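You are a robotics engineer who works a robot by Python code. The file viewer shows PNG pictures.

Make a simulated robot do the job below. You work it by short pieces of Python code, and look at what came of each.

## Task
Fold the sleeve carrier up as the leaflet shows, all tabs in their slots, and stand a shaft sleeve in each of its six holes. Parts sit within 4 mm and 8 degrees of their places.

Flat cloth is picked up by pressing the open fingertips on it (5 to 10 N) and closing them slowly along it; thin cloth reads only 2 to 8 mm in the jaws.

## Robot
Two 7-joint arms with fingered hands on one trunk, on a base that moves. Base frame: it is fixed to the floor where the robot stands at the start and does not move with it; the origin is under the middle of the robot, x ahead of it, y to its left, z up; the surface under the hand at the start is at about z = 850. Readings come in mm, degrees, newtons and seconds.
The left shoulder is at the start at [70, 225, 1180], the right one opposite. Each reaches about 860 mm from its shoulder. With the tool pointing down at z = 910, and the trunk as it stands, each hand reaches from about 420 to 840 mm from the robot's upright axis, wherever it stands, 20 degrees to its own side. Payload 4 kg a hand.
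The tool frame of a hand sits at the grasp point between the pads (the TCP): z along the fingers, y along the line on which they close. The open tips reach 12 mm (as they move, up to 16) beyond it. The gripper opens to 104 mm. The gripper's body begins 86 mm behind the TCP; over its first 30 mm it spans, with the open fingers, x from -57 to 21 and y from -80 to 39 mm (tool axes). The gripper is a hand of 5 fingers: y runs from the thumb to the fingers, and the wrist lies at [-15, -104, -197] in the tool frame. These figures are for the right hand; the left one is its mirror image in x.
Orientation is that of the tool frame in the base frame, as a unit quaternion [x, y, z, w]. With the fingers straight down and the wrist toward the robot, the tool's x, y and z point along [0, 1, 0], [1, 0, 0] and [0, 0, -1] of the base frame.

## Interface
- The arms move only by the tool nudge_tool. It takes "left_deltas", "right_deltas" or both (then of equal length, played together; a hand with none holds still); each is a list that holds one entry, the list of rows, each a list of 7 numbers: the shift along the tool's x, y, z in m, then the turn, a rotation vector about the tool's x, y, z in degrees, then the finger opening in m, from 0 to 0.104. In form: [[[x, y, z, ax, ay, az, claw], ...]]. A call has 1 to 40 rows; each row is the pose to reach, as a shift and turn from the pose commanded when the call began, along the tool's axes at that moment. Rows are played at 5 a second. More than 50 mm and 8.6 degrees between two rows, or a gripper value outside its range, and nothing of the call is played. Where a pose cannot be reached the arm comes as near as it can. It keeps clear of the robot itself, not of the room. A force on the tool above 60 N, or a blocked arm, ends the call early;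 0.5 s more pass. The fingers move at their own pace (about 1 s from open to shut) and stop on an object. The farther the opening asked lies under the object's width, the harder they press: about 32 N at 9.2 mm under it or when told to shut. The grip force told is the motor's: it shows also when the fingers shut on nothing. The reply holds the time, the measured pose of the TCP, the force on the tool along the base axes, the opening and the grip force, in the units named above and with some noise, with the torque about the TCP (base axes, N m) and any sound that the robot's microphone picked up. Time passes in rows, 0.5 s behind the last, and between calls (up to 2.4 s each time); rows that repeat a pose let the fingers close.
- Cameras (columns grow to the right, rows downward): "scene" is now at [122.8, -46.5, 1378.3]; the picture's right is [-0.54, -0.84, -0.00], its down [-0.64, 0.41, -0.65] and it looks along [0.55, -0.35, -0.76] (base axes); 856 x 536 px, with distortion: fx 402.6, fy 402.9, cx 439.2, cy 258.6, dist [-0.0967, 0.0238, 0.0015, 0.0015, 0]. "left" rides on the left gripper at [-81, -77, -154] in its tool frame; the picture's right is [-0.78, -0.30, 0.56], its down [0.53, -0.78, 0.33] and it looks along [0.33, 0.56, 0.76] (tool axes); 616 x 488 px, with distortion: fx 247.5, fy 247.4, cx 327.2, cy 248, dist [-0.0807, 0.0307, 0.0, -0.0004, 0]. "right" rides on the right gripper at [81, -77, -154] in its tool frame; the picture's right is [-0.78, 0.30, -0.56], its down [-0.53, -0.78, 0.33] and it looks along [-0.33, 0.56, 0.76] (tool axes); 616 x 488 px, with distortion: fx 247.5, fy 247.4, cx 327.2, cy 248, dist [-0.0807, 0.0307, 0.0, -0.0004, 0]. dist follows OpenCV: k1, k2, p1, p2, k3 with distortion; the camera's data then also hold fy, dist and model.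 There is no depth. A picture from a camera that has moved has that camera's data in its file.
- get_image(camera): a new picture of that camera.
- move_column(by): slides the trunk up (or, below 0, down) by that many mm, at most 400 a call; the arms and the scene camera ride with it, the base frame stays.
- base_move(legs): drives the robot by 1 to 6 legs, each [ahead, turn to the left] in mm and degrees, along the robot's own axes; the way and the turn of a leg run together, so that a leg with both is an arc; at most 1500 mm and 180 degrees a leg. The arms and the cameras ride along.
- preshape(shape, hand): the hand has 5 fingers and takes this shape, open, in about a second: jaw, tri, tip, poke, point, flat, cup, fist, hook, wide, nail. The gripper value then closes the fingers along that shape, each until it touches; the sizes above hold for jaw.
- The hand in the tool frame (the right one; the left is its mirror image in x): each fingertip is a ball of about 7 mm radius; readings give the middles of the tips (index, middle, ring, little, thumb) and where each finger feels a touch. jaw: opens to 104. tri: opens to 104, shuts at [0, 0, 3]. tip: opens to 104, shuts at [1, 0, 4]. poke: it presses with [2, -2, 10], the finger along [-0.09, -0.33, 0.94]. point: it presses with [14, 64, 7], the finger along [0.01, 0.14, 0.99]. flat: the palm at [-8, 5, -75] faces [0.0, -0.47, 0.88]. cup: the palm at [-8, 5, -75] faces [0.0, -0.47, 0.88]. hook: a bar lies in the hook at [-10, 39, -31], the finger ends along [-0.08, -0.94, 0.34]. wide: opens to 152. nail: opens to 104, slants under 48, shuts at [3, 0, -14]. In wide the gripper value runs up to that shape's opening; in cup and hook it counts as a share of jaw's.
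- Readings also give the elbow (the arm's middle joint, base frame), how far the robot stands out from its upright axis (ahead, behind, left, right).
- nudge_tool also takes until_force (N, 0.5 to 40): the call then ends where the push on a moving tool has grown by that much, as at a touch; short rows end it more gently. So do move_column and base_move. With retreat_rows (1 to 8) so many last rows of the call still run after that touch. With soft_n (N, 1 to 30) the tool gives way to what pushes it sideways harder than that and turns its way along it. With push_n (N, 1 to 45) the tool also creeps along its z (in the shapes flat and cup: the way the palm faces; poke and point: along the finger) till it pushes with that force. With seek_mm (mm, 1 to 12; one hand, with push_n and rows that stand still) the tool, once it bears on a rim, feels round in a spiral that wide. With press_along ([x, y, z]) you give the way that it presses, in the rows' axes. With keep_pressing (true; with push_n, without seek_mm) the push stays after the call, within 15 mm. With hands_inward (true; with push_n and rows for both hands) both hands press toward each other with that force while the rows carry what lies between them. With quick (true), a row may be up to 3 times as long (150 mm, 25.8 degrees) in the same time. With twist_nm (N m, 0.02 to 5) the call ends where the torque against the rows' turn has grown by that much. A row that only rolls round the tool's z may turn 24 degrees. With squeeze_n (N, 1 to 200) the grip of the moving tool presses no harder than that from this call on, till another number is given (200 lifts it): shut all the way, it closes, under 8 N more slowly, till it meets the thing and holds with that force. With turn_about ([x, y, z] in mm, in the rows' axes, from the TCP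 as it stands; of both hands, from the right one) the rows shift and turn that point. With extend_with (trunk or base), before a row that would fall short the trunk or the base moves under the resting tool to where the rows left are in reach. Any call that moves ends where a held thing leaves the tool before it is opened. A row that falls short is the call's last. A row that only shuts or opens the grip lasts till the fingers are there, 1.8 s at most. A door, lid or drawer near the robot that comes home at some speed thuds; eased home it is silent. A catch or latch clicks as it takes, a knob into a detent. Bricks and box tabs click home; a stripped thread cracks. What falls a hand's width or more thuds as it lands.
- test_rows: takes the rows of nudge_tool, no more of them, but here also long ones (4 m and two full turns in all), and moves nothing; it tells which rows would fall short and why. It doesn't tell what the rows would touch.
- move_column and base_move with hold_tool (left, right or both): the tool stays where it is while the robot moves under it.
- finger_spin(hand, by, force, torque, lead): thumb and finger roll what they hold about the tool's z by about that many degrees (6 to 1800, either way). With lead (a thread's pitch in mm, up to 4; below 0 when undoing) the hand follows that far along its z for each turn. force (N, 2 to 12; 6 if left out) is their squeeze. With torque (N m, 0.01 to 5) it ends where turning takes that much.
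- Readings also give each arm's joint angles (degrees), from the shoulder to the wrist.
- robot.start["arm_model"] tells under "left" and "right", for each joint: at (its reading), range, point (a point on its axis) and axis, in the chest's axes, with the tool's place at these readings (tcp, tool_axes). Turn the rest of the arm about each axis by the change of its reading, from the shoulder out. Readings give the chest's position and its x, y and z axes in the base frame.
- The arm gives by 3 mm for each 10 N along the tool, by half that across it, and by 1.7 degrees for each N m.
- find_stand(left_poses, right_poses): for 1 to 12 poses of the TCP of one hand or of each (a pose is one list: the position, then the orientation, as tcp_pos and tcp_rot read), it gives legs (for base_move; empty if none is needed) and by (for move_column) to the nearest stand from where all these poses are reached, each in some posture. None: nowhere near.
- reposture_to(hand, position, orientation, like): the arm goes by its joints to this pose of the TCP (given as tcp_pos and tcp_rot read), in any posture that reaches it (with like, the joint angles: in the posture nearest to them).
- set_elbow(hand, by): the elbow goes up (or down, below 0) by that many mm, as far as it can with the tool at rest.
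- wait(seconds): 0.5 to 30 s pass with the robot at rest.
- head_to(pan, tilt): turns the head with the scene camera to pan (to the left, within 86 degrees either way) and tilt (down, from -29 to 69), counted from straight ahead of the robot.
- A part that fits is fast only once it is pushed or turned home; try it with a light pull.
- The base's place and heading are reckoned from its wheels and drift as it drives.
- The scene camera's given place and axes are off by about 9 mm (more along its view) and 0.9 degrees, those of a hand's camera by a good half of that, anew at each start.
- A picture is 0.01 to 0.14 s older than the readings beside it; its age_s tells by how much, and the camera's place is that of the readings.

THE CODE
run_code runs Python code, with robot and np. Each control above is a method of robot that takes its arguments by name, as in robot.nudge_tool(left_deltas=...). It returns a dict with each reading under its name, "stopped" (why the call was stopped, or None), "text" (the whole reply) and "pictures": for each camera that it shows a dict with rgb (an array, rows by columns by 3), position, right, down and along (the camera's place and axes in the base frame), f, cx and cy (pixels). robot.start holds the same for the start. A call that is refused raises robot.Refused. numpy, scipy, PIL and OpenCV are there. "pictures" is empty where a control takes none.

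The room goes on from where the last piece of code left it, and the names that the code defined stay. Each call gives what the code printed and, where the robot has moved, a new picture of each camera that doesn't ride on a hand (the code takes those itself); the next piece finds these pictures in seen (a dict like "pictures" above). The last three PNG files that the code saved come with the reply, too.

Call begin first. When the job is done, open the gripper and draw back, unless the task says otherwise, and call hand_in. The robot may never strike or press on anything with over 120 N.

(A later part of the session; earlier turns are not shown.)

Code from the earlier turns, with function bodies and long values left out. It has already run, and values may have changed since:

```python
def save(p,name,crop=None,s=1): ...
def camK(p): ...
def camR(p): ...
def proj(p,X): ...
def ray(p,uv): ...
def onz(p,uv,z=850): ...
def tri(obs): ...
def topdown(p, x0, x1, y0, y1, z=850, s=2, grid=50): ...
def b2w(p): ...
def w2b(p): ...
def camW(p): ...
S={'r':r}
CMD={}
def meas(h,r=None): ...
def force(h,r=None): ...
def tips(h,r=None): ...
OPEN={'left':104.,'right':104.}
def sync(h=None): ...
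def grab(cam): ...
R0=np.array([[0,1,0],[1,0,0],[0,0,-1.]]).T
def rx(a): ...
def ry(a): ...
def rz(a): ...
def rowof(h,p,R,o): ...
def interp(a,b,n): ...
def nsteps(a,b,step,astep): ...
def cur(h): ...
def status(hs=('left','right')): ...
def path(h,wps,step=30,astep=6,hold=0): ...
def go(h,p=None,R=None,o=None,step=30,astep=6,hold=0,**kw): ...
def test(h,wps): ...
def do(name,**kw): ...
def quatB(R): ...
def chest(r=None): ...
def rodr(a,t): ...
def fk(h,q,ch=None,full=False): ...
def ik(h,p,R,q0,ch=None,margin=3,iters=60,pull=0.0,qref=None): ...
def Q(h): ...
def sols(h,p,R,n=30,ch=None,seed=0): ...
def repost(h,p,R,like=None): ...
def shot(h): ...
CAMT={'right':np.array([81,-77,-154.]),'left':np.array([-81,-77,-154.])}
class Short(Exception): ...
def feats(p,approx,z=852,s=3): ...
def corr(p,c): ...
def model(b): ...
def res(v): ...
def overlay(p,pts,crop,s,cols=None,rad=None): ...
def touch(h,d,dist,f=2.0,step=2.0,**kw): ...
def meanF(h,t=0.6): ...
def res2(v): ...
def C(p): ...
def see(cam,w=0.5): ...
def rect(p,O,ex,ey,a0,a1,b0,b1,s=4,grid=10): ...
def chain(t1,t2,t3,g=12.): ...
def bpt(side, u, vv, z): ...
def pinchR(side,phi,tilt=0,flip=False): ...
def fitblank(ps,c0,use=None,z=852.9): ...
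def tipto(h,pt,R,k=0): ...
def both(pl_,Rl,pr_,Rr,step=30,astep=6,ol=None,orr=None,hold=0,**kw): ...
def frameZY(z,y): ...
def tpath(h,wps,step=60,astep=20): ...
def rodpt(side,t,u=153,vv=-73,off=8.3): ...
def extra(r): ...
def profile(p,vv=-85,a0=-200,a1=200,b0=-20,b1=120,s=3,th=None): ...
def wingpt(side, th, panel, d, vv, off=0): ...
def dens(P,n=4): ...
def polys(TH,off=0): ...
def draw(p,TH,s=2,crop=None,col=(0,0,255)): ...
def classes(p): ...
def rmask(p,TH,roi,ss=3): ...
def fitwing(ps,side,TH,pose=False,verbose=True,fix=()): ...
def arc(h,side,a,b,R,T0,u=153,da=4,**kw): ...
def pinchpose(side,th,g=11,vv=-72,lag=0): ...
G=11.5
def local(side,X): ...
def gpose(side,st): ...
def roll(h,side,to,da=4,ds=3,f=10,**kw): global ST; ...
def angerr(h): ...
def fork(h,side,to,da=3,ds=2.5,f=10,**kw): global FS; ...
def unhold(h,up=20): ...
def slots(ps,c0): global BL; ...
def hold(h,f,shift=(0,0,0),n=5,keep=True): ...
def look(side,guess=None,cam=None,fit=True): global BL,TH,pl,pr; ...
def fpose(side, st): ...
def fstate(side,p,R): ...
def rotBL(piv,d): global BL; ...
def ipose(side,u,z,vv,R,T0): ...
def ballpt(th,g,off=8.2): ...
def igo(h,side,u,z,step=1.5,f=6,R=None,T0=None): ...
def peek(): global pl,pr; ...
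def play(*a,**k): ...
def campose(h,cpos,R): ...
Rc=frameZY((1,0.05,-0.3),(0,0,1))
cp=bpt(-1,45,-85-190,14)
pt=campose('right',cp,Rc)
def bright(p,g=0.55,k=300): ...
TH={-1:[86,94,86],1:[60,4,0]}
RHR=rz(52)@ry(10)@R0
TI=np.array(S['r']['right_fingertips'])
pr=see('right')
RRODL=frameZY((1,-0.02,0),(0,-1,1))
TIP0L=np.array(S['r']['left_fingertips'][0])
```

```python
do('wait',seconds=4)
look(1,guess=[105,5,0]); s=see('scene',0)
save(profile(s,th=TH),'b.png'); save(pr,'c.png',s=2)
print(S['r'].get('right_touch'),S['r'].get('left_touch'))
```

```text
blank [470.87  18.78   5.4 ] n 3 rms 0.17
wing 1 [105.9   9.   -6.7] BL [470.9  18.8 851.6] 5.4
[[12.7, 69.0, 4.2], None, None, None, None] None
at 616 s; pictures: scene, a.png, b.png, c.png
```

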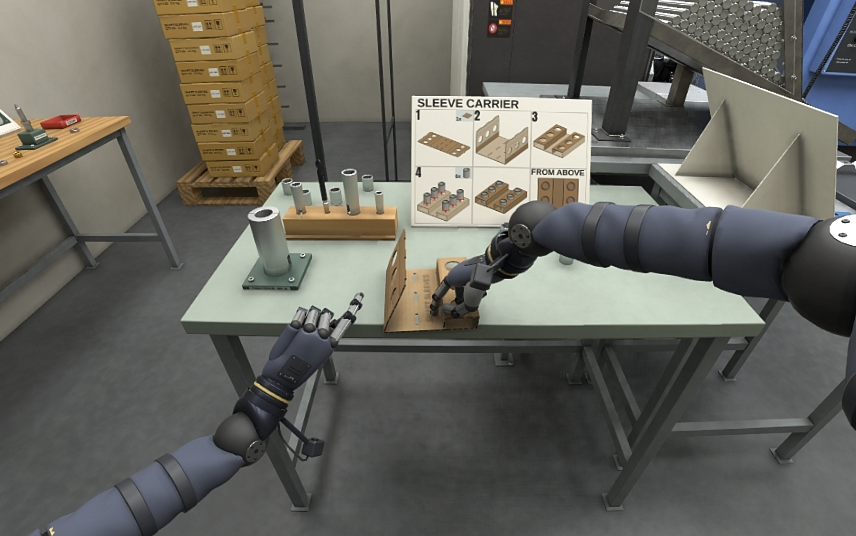

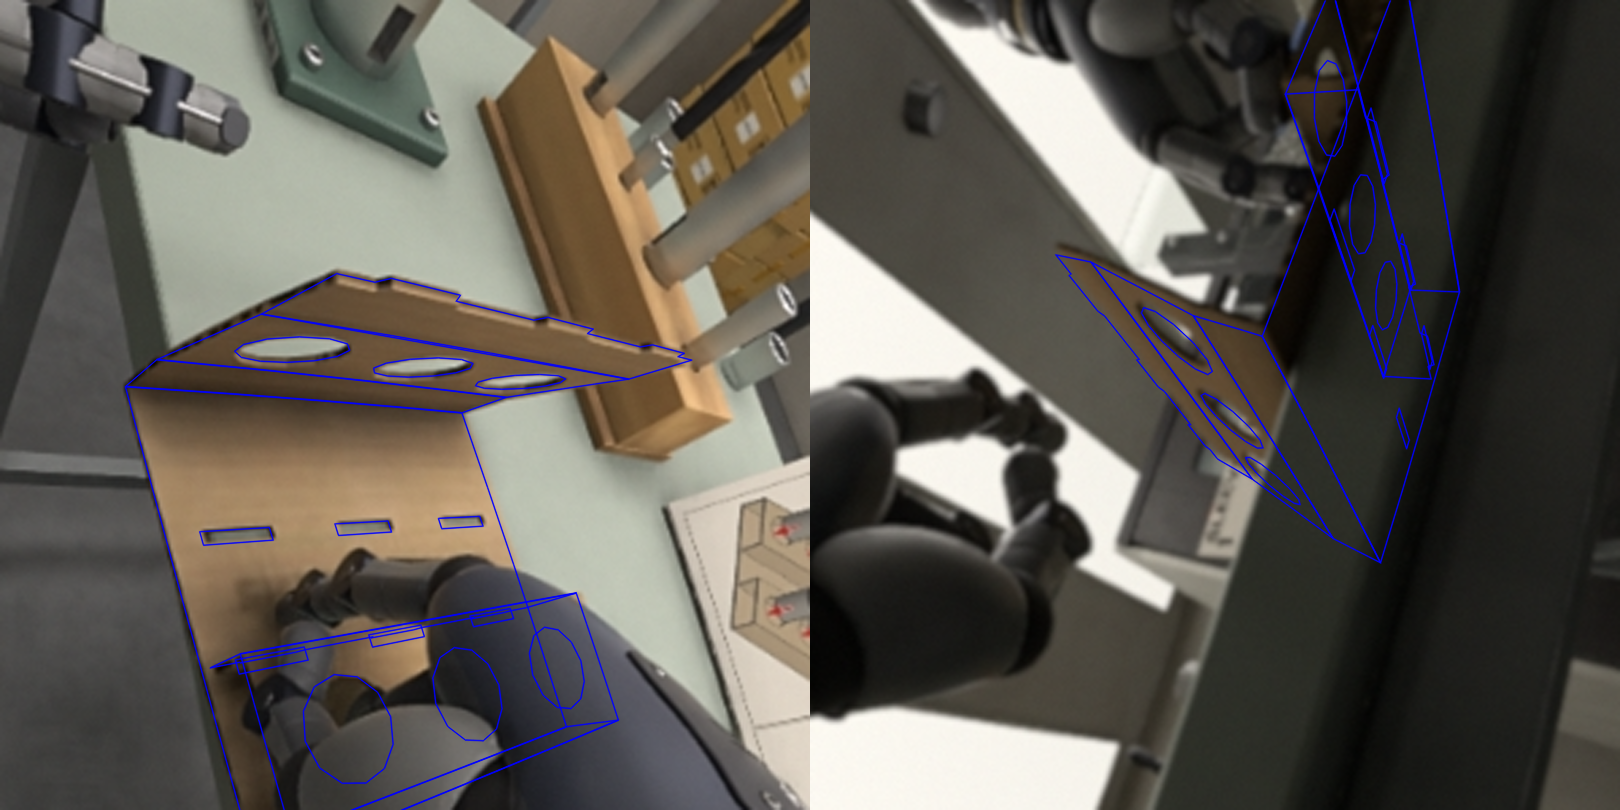

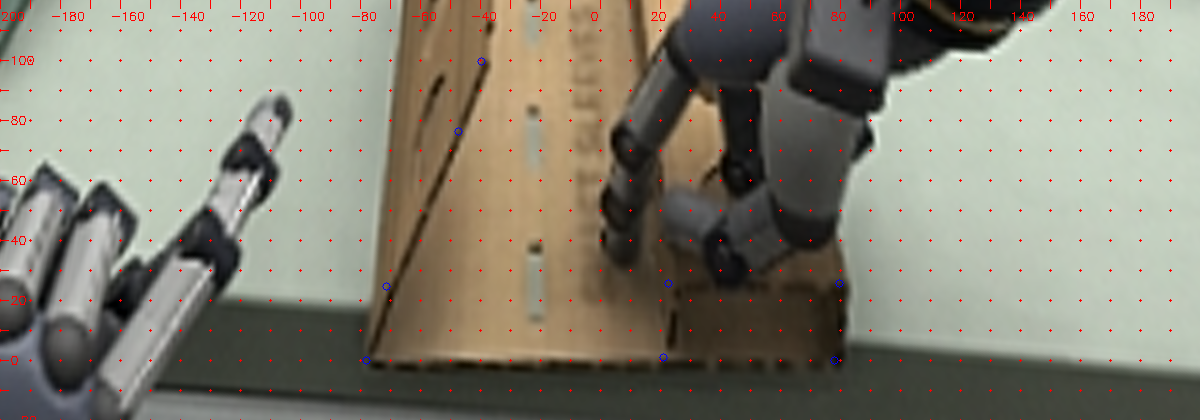

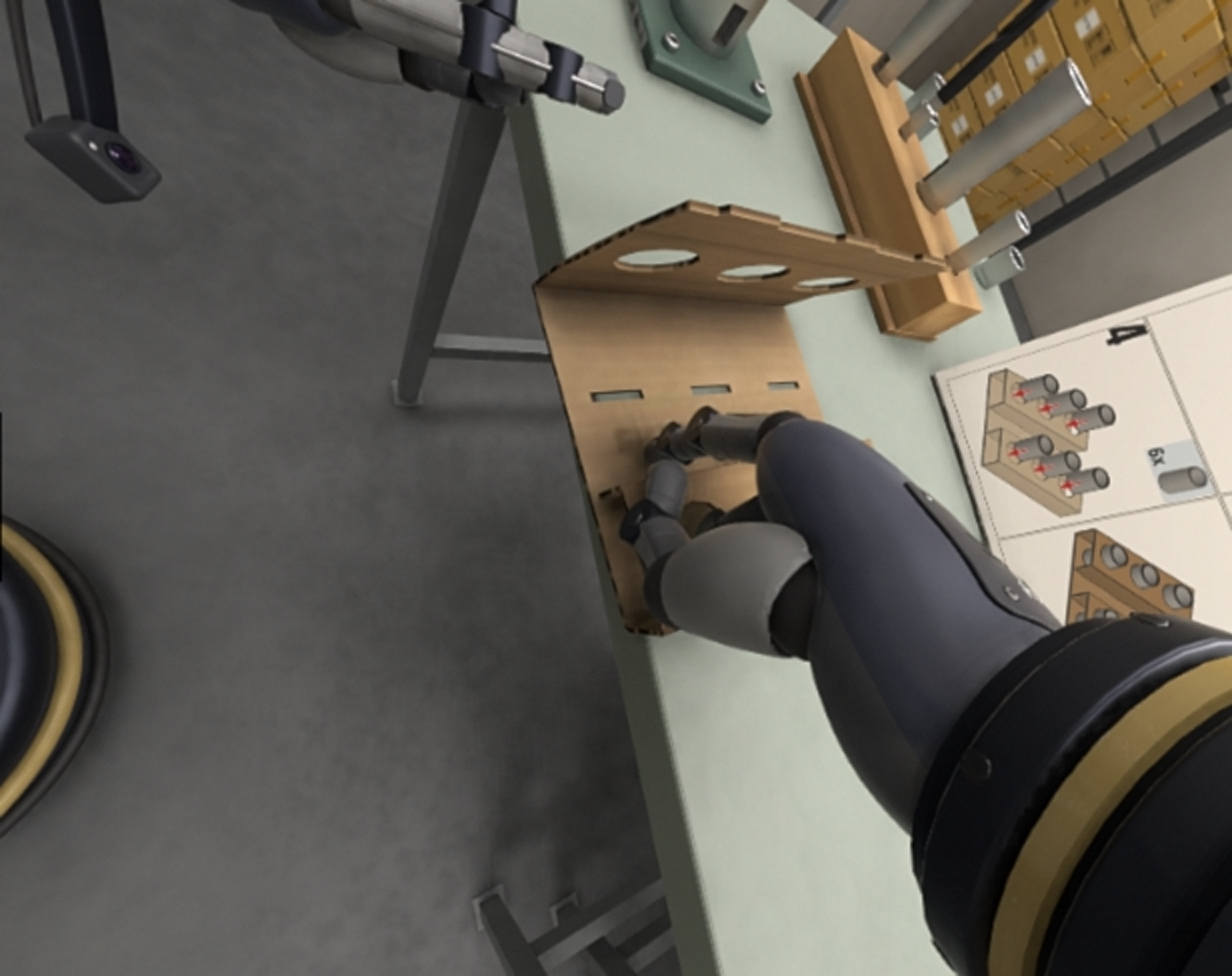

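```python
def rodin(t): return rodpt(1,t,off=-8.3)-RRODL@TIP0L
go('left',CMD['left'][0]+[-35,0,0],step=10,quiet=True)
go('left',rodin(122)+[-35,0,0],RRODL,step=12,quiet=True,until_force=3)
go('left',rodin(122),RRODL,step=6,quiet=True,until_force=3)
last=122
for t in (105,95,85,75):
    play(left=[(rodin(a),RRODL,0) for a in np.linspace(last,t,5)[1:]],until_force=6,quiet=True); last=t
    print(t,meanF('left',1.2),local(1,tips('left')[0]).round(1),S['r'].get('left_touch'))
play(left=[(rodin(a),RRODL,0) for a in np.linspace(last,118,12)[1:]],until_force=6,quiet=True)
do('wait',seconds=0.5); look(1,guess=[92,4,0]); s=see('scene',0); save(profile(s,th=TH),'b.png')
```

```text
105 [-0.65 -0.83 -0.51] [[ 50.6  71.8 -72.3]] [[-8.6, 56.9, -13.5], None, None, None, None]
95 [-0.58 -1.06  0.2 ] [[ 63.   74.4 -73.4]] [[-8.3, 56.0, -13.3], None, None, None, None]
85 [-0.99 -1.46 -0.33] [[ 77.   73.8 -73.9]] [[-9.5, 55.3, -14.6], None, None, None, None]
75 [-0.65 -1.85  0.13] [[ 91.4  74.2 -73.6]] [[-11.5, 54.3, -14.2], None, None, None, None]
blank [468.87  17.28   5.3 ] n 3 rms 0.21
wing 1 [76.5  0.2 -2.3] BL [468.9  17.3 851.6] 5.3
at 637 s; pictures: scene, a.png, b.png
```

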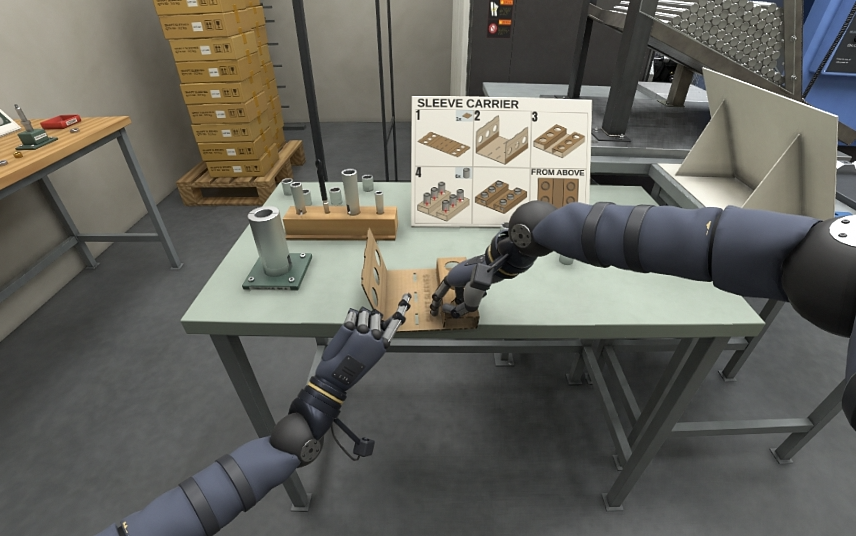

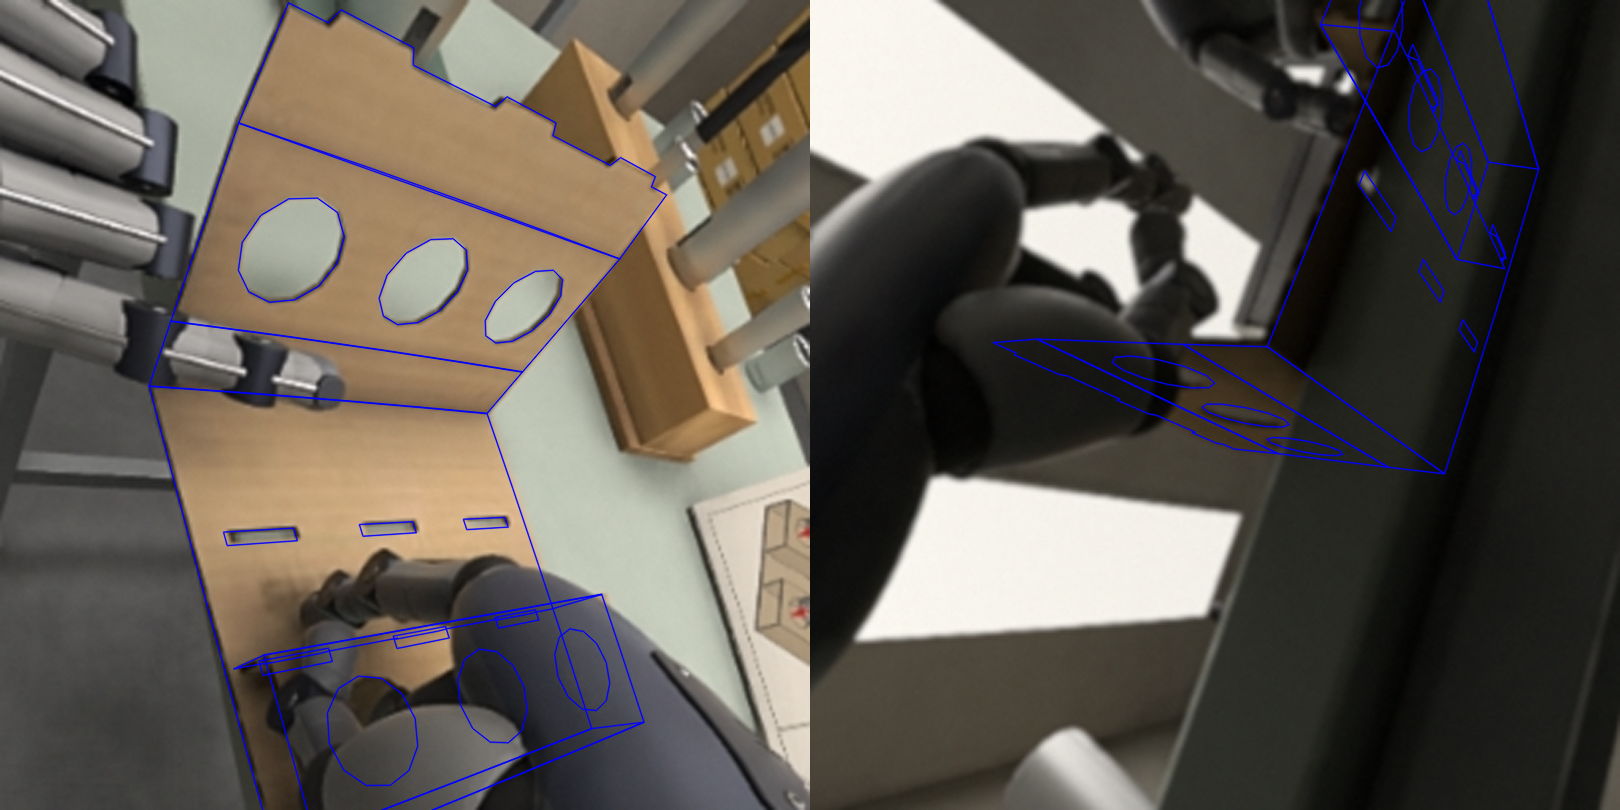

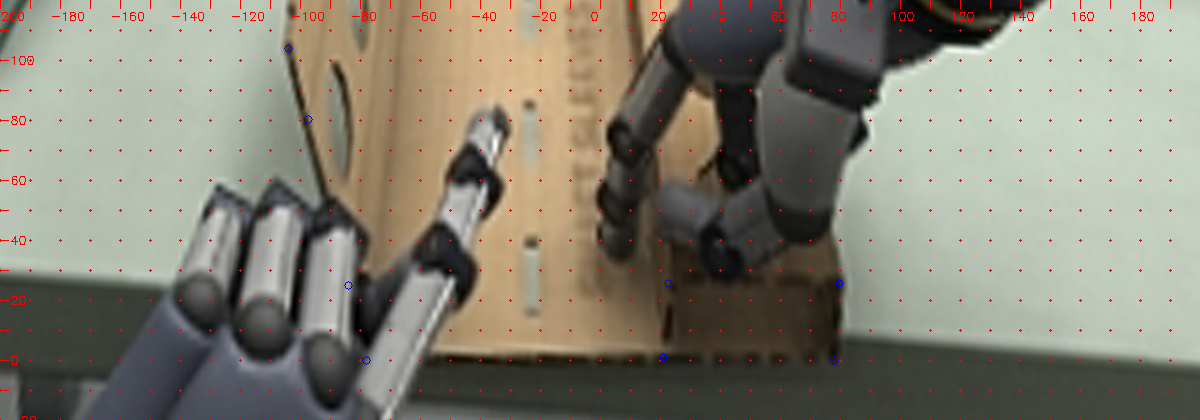

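```python
go('left',CMD['left'][0]+[-75,0,0],step=10,quiet=True)
go('left',(280,150,950),frameZY((1,0,0),(0,0,1)),quiet=True)
do('preshape',shape='tri',hand='left'); OPEN['left']=104
TH[1]=[76.5,0,0]
p0,Rp=pinchpose(1,TH[1],g=G,vv=-71)
w=[(p0+[-70,0,0],Rp),(p0,Rp)]+[pinchpose(1,th,lag=l) for th,l in [((82,6,25),10),((82,10,55),24),((82,10,80),24),((80,12,105),24)]]
print(tpath('left',w))
go('left',p0+[-70,0,0],Rp,o=30,quiet=True); go('left',p0+[-45,0,0],Rp,hold=2); print(S['r']['left_fingertips'])
do('wait',seconds=0.5); sync('left')
look(1,guess=[77,0,0])
```

```text
every row is in reach
L p [339.7 109.6 944.9] dcmd [-0.8 -0.4  1.9] dang 0.4 F [-0.2  0.7  0.3] w 27.2 g 0.0 q [ 23  -1 -45  98 -66 -94 166]
[[-7.9, 22.0, 4.0], [8.6, 21.1, 3.9], [24.9, -7.0, -55.1], [37.4, -8.1, -62.2], [0.6, -22.7, 3.4]]
blank [469.09  17.27   5.28] n 3 rms 0.19
wing 1 [74.9  2.  -4.8] BL [469.1  17.3 851.6] 5.28
at 649 s; pictures: scene, a.png
```

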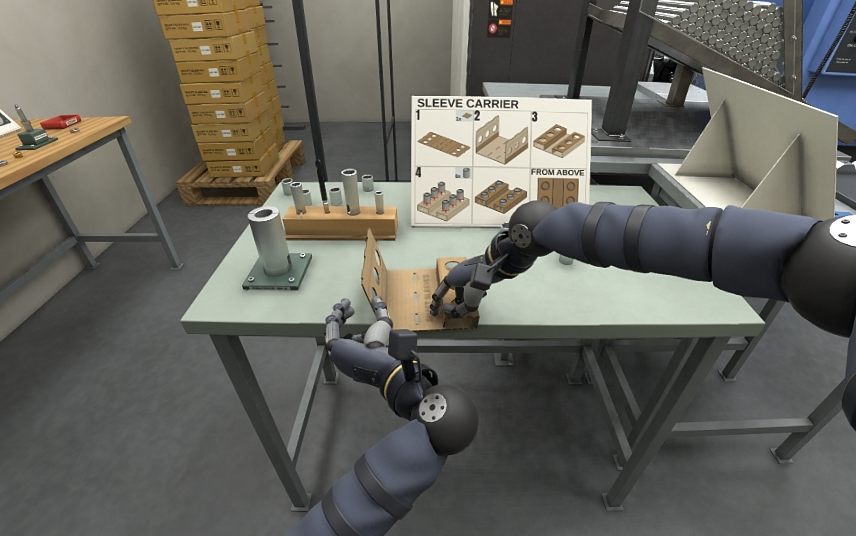

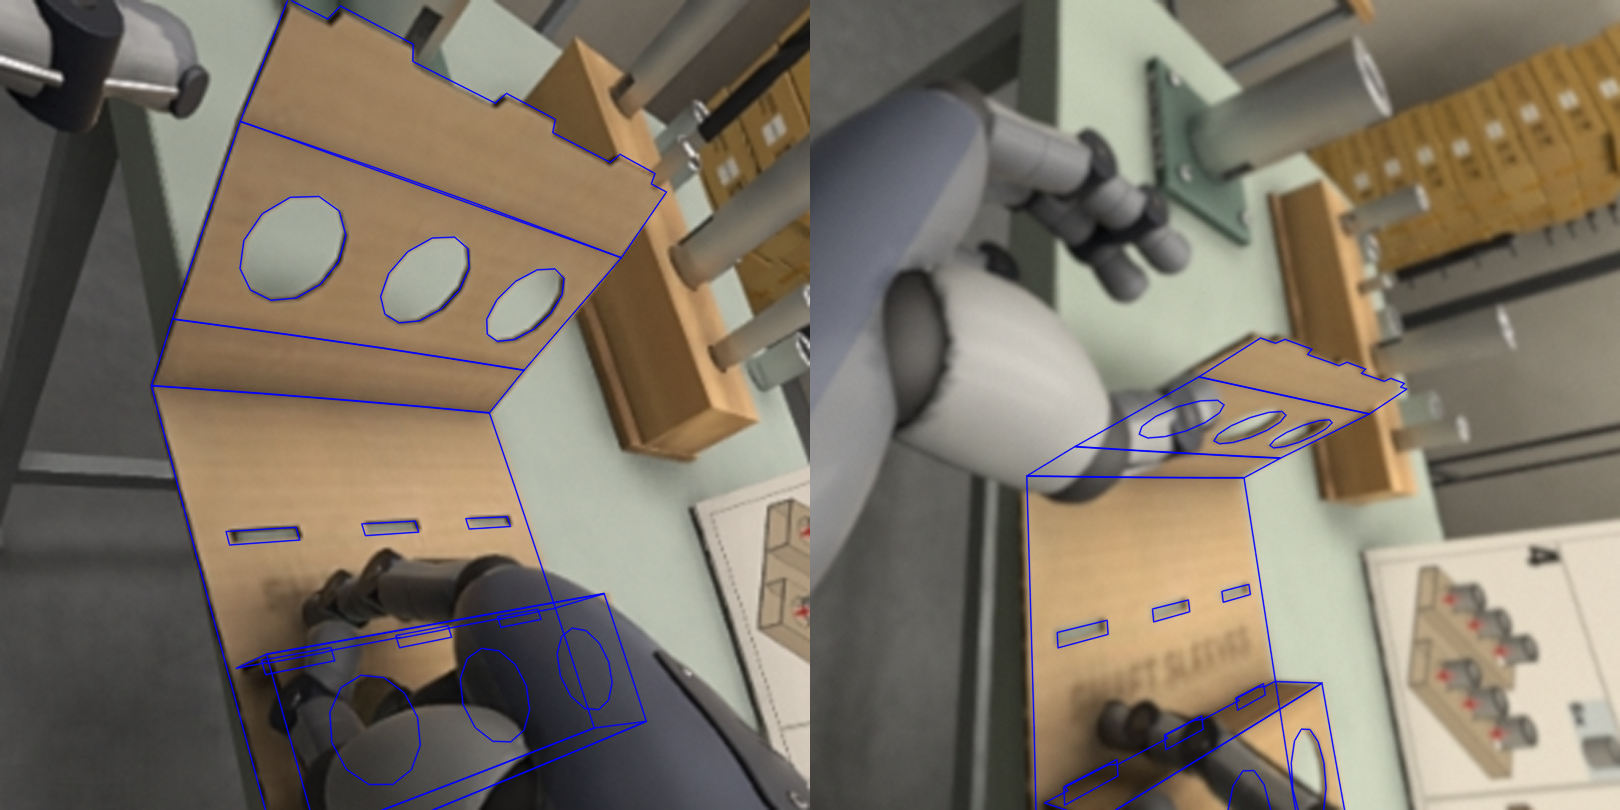

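```python
TH[1]=[75,1,0]
p0,Rp=pinchpose(1,TH[1],g=12,vv=-71)
go('left',p0,Rp,step=8,until_force=4,hold=1)
go('left',o=10,hold=2,quiet=True)
go('left',o=0,hold=3,squeeze_n=25)
print(meanF('left',1),[S['r']['left_fingertips'][i] for i in(0,1,4)],S['r'].get('left_touch'))
print(local(1,tips('left')[[0,1,4]]),chain(*TH[1],12)[0][[2,3,5]])
T_=np.array(S['r']['left_fingertips']); GR=dict(g=12.3,vv=-72.5,t=np.array([0,(T_[0,1]+T_[1,1]+2*T_[4,1])/4,2.0]))
ST=np.r_[TH[1],0.]; print(gpose(1,ST)[0]-CMD['left'][0],gpose(1,ST)[0]-meas('left')[0])
```

```text
L p [385.3 111.7 941.5] dcmd [-0.3  0.5 -1.7] dang 0.4 F [-0.2  0.5 -0.2] w 27.2 g 0.0 q [ 30  -1 -44  89 -61 -93 171]
L p [386.4 111.4 941.6] dcmd [ 0.8  0.1 -1.6] dang 0.3 F [ 1.4 -0.6  1.2] w 0.0 g 25.3 q [ 30  -1 -44  89 -61 -92 171]
[1.37 0.08 1.65] [[-6.8, 4.5, 3.8], [6.1, 5.2, 3.4], [-0.4, -6.7, 3.0]] [[-7.3, 0.7, 3.9], [4.5, 1.0, 6.6], None, None, [-0.7, -2.5, 2.6]]
[[107.34  95.7  -69.9 ]
 [104.84  83.02 -70.27]
 [ 94.91  92.25 -70.72]] [[ 98.39  79.94]
 [104.32 103.71]
 [101.29  91.58]]
[-0.09  0.97  0.07] [-0.88  0.87  1.45]
at 656 s; pictures: scene
```

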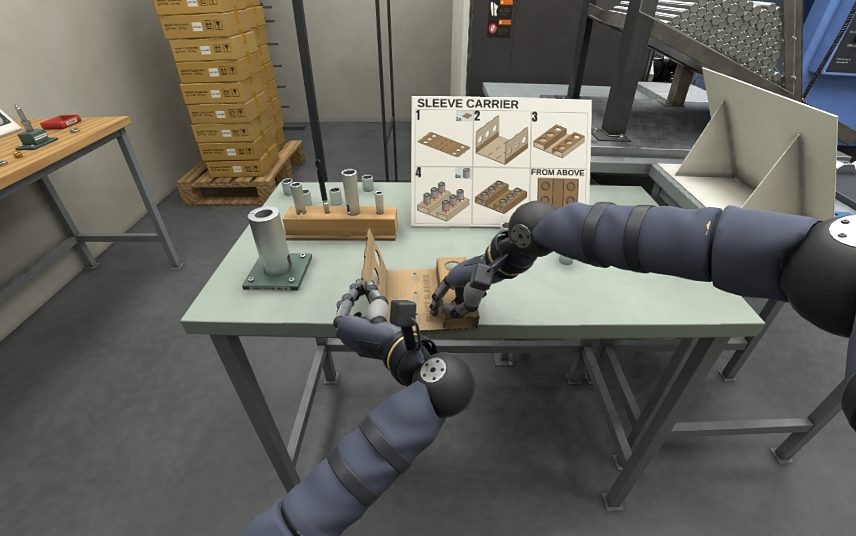

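```python
GR['g']=11.6; GR['vv']=-71.5
roll('left',1,[80,5,22,14]); roll('left',1,[80,8,50,25])
look(1,guess=[82,6,45])
print(local(1,tips('left')[[0,1,4]]),chain(*TH[1],12)[0][[2,3,5]])
```

```text
ST [80.  5. 22. 14.] F [-1.02 -1.36 -0.49] Tq [-0.12 -0.06  0.09] hold [ 0.65  1.04 25.3 ] w 0.0 err [-0.81  0.72 -1.27]
   tips [[-6.5, 7.6, 5.1], [6.8, 3.4, 4.1], [-1.7, -6.5, 2.6]] [[-7.9, 2.6, 5.2], [3.4, 0.3, 7.9], None, None, [-0.4, -3.2, 3.5]]
ST [80.  8. 50. 25.] F [-0.92 -1.08 -1.15] Tq [-0.09 -0.08  0.07] hold [ 0.46  1.62 25.39] w 0.0 err [-0.91  0.74 -1.92]
   tips [[-6.5, 7.6, 5.1], [6.8, 3.4, 4.1], [-1.7, -6.5, 2.6]] [[-8.7, 4.2, 4.9], [3.2, -1.5, 8.5], None, None, [0.1, -3.1, 2.8]]
blank [469.01  17.22   5.09] n 3 rms 0.16
wing 1 [75.2 18.2 43.5] BL [469.   17.2 851.6] 5.09
[[ 72.79  97.99 -69.39]
 [ 84.22  90.   -70.44]
 [ 73.14  83.1  -71.9 ]] [[81.06 81.56]
 [63.15 98.28]
 [72.29 89.75]]
at 664 s; pictures: scene, a.png
```

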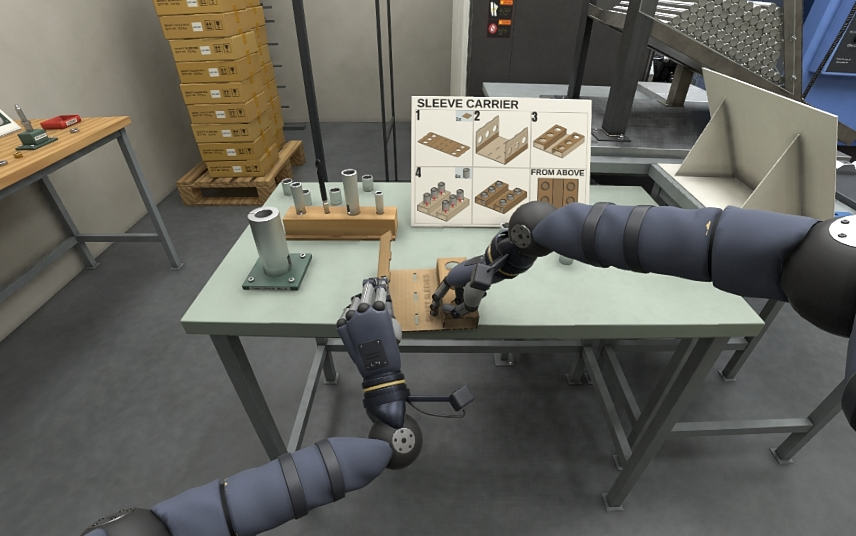

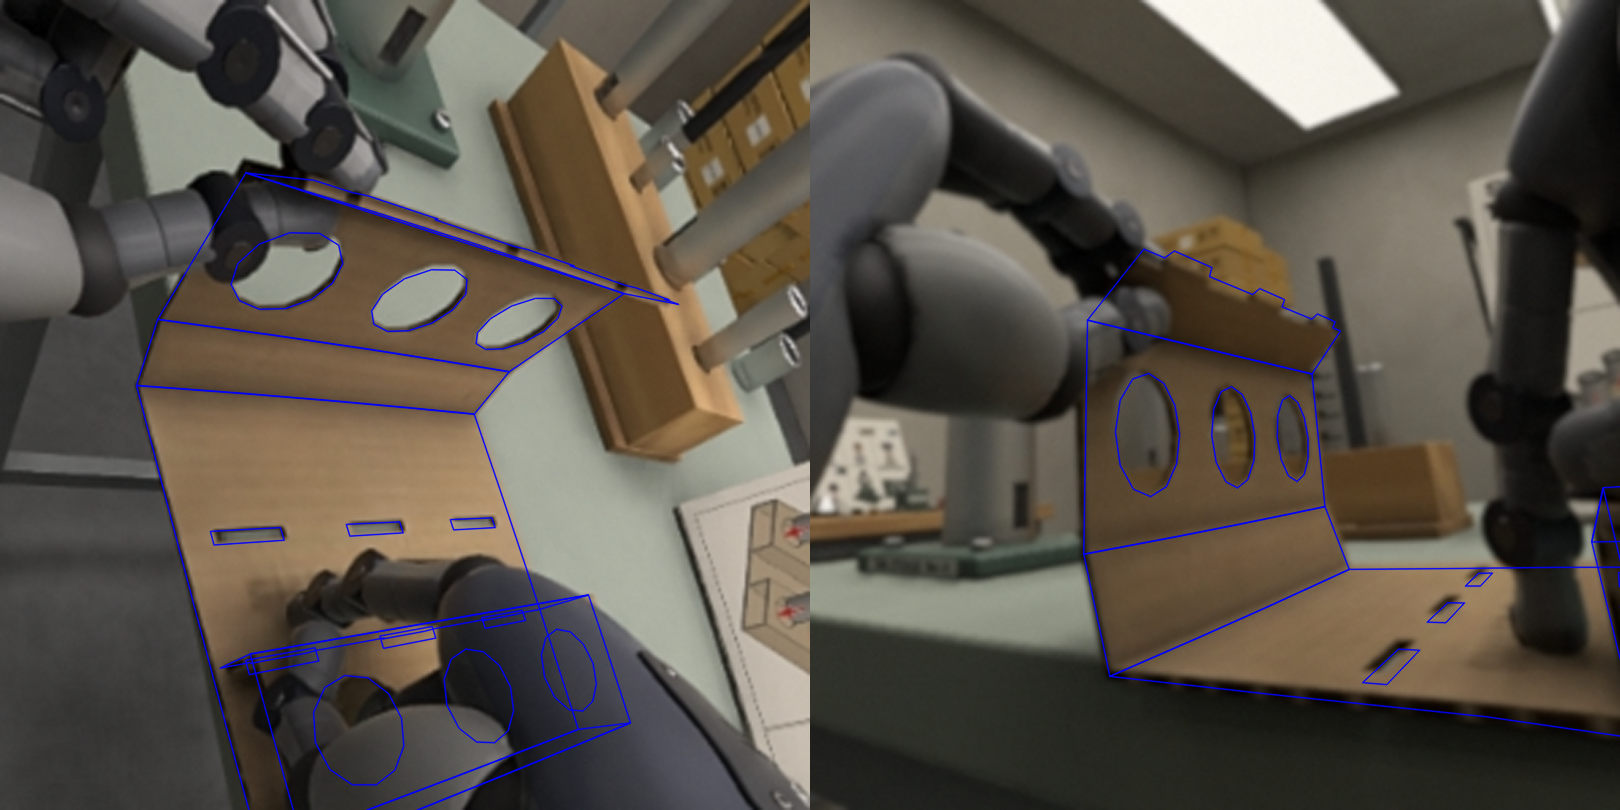

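```python
ST=np.array([75,16,46,26.]); GR['g']=10.5; print(gpose(1,ST)[0]-CMD['left'][0],gpose(1,ST)[0]-meas('left')[0])
GR['g']=12
roll('left',1,[75,16,72,26]); roll('left',1,[75,18,95,26])
look(1,guess=[78,16,95])
print(local(1,tips('left')[[0,1,4]]),chain(*TH[1],12)[0][[2,3,5]])
```

```text
[ 0.14  0.34 -1.06] [ 1.05 -0.41  0.87]
ST [75. 16. 72. 26.] F [-1.97 -0.97 -5.93] Tq [-0.19 -0.03 -0.03] hold [ 0.77  1.85 25.76] w 0.0 err [ 0.01  1.55 -4.54]
   tips [[-12.8, 5.4, 4.6], [8.3, 4.0, 3.2], [0.9, -6.7, 2.6]] [[-12.7, 1.4, 4.8], [8.6, 0.3, 3.1], None, None, [0.7, -2.4, 3.6]]
ST [75. 18. 95. 26.] F [ 1.35 -4.08 -4.6 ] Tq [-0.34 -0.15  0.18] hold [-0.37  1.63 26.05] w 0.0 err [ 0.84 -0.27 -2.45]
   tips [[-8.4, 7.0, 4.8], [9.1, 3.1, 3.5], [-2.5, -5.5, 3.5]] [[-10.0, 3.6, 5.5], [7.5, -0.8, 2.6], None, None, [0.7, -7.1, -3.3]]
blank [468.89  18.31   4.56] n 3 rms 0.19
wing 1 [ 81.1  12.1 102.5] BL [468.9  18.3 851.6] 4.56
[[ 56.28  79.46 -68.38]
 [ 73.05  85.78 -69.86]
 [ 68.05  72.23 -69.81]] [[78.75 82.11]
 [55.16 75.5 ]
 [67.2  78.87]]
at 671 s; pictures: scene, a.png
```

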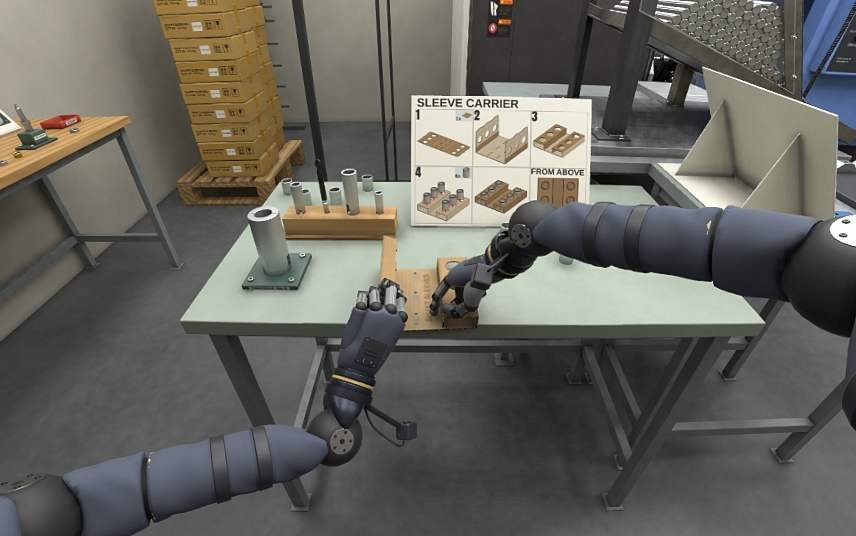

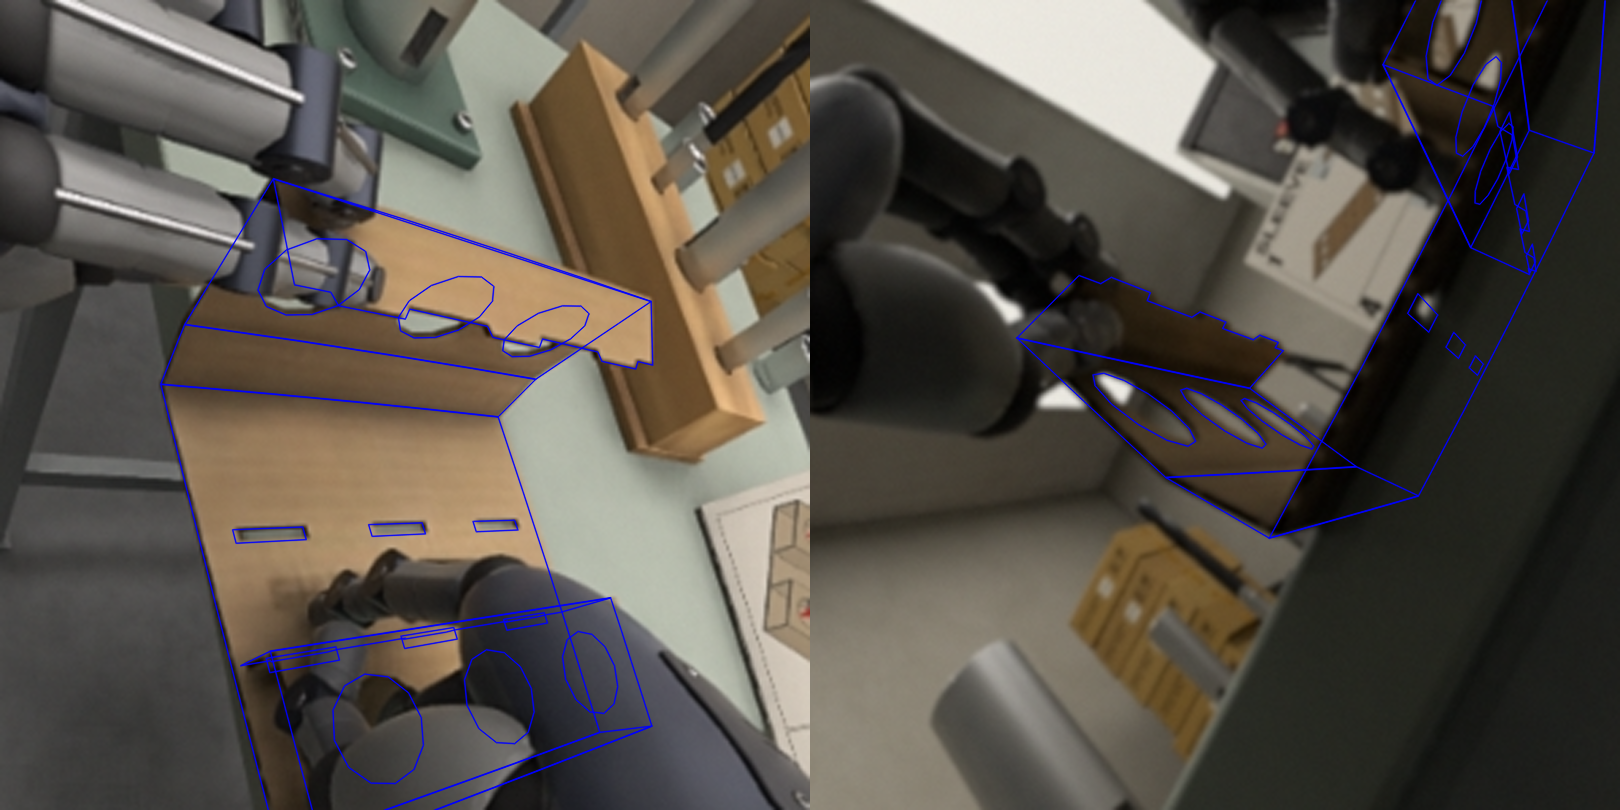

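```python
BL=dict(c=np.r_[469.0,17.2,851.6],yaw=5.09); GR['g']=12
roll('left',1,[78,8,78,6])
go('left',o=30,hold=2,quiet=True); print(S['r'].get('left_touch'))
p_,R_=CMD['left']; go('left',p_-R_[:,2]*50,R_,step=8,until_force=5,quiet=True)
do('wait',seconds=0.5); print(meas('left')[0]-CMD['left'][0]); sync('left')
look(1,guess=[80,6,76])
do('preshape',shape='tip',hand='left'); OPEN['left']=104
go('left',o=26,hold=3); print(S['r']['left_fingertips'])
```

```text
ST [78.  8. 78.  6.] F [ 0.63 -0.17 -3.71] Tq [-0.1  -0.01  0.03] hold [ 0.44  1.23 25.67] w 0.0 err [ 0.19  2.34 -3.92]
   tips [[-9.9, 3.9, 3.6], [7.8, 5.8, 4.8], [1.3, -6.8, 1.9]] [[-9.9, 0.0, 3.8], [7.3, 2.7, 4.3], None, None, [1.1, -1.4, 2.3]]
None
[ 0.87  1.21 -1.62]
blank [469.56  19.8    4.66] n 3 rms 0.07
wing 1 [79.5  1.5 68.1] BL [469.6  19.8 851.6] 4.66
L p [340.1  82.8 936.1] dcmd [-0.1 -0.2  0.1] dang 0.2 F [-0.3 -0.4  0.4] w 26.0 g 0.1 q [ 34  22 -74  91 -88 -84 116]
[[-0.3, 18.7, 5.1], [9.3, -4.0, -46.7], [24.9, -7.7, -55.0], [35.9, -8.4, -61.8], [-0.5, -20.4, 3.7]]
at 683 s; pictures: scene, a.png
```

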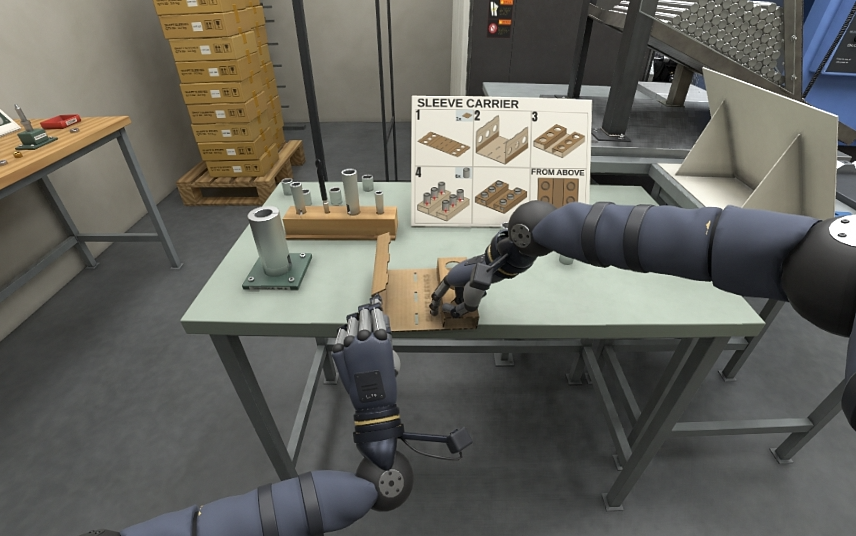

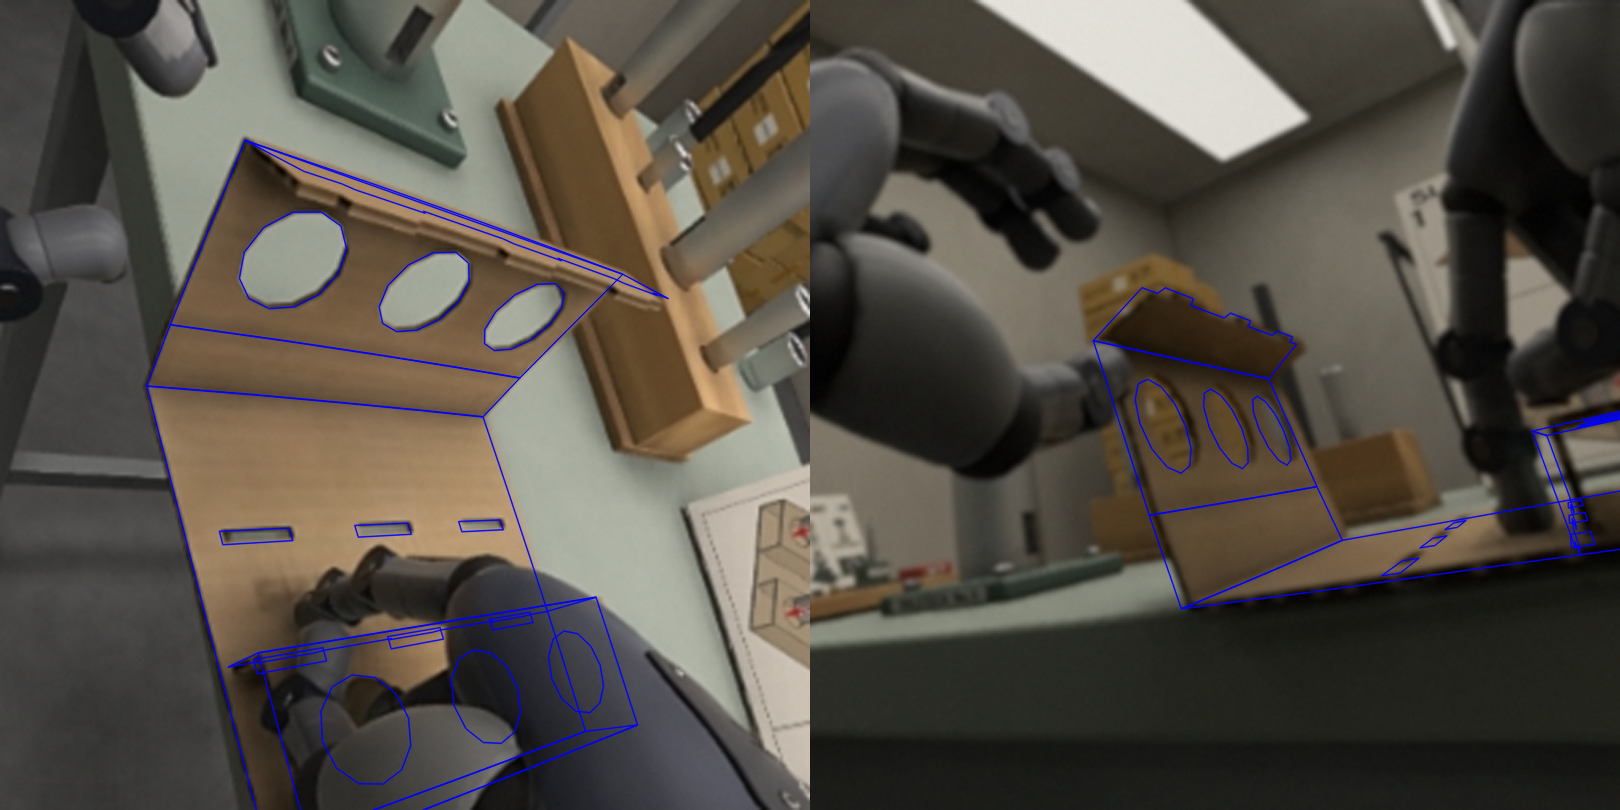

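```python
hold('right',28,(0,-4,0),n=6)
look(1,guess=[80,1.5,74],fit=False)
FK=dict(th=np.array([-0.3,-20.4,3.5]),L=40.,vv=-71.)
FS=np.array([70.5,26,136.])
p_,R_=fpose(1,FS)
print(tpath('left',[(p_-R_[:,2]*40,R_),(p_,R_)]+[fpose(1,x) for x in[(73,25,170),(75,22,217),(74,12,252)]]))
go('left',p_-R_[:,2]*40,R_,quiet=True,hold=1); do('wait',seconds=0.5); sync('left'); go('left',p_,R_,step=6,until_force=3,hold=1)
fork('left',1,[73,25,160])
fork('left',1,[73,24,185],f=12)
look(1,guess=[85,28,74]); print(local(1,tips('left')[[0,4]]))
```

```text
hold right [ 0.22  3.82 27.04] tip [[-12.1   7.6 -51.1]]
blank [470.53  17.88   4.52] n 3 rms 0.08
every row is in reach
L p [389.3  94.3 891.9] dcmd [-0.3 -2.3 -0.2] dang 0.5 F [-0.2 -0.3 -0.4] w 26.0 g 0.1 q [ 34   8 -65  71 -82 -90 150]
FS [ 73.  25. 160.] F [0.36 1.   0.38] Tq [-0.06  0.02  0.01] hold [ 2.24  7.54 27.07] err [-0.04 -0.46 -0.17]
   tips [[0.1, 20.4, 4.2], [-0.5, -20.4, 3.7]] [[-5.5, 18.6, 2.4], None, None, None, [7.2, -20.6, 3.3]] [[87.0, 63.0, -70.3], [72.2, 25.0, -71.0]]
FS [ 73.  24. 185.] F [ 0.48 -4.37 -2.24] Tq [-0.33 -0.03  0.05] hold [ 1.36  7.22 27.04] err [-0.82 -3.17  0.45]
   tips [[0.1, 20.4, 4.2], [-0.8, -21.0, 2.0]] [[-5.1, 18.6, 3.5], None, None, None, [4.5, -26.0, -5.5]] [[66.9, 65.1, -71.3], [69.2, 23.8, -73.6]]
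blank [468.63  17.06   4.45] n 3 rms 0.23
wing 1 [98.7 11.2 80. ] BL [468.6  17.1 851.6] 4.45
[[ 67.53  65.13 -69.43]
 [ 69.82  23.79 -71.75]]
at 696 s; pictures: scene, a.png
```

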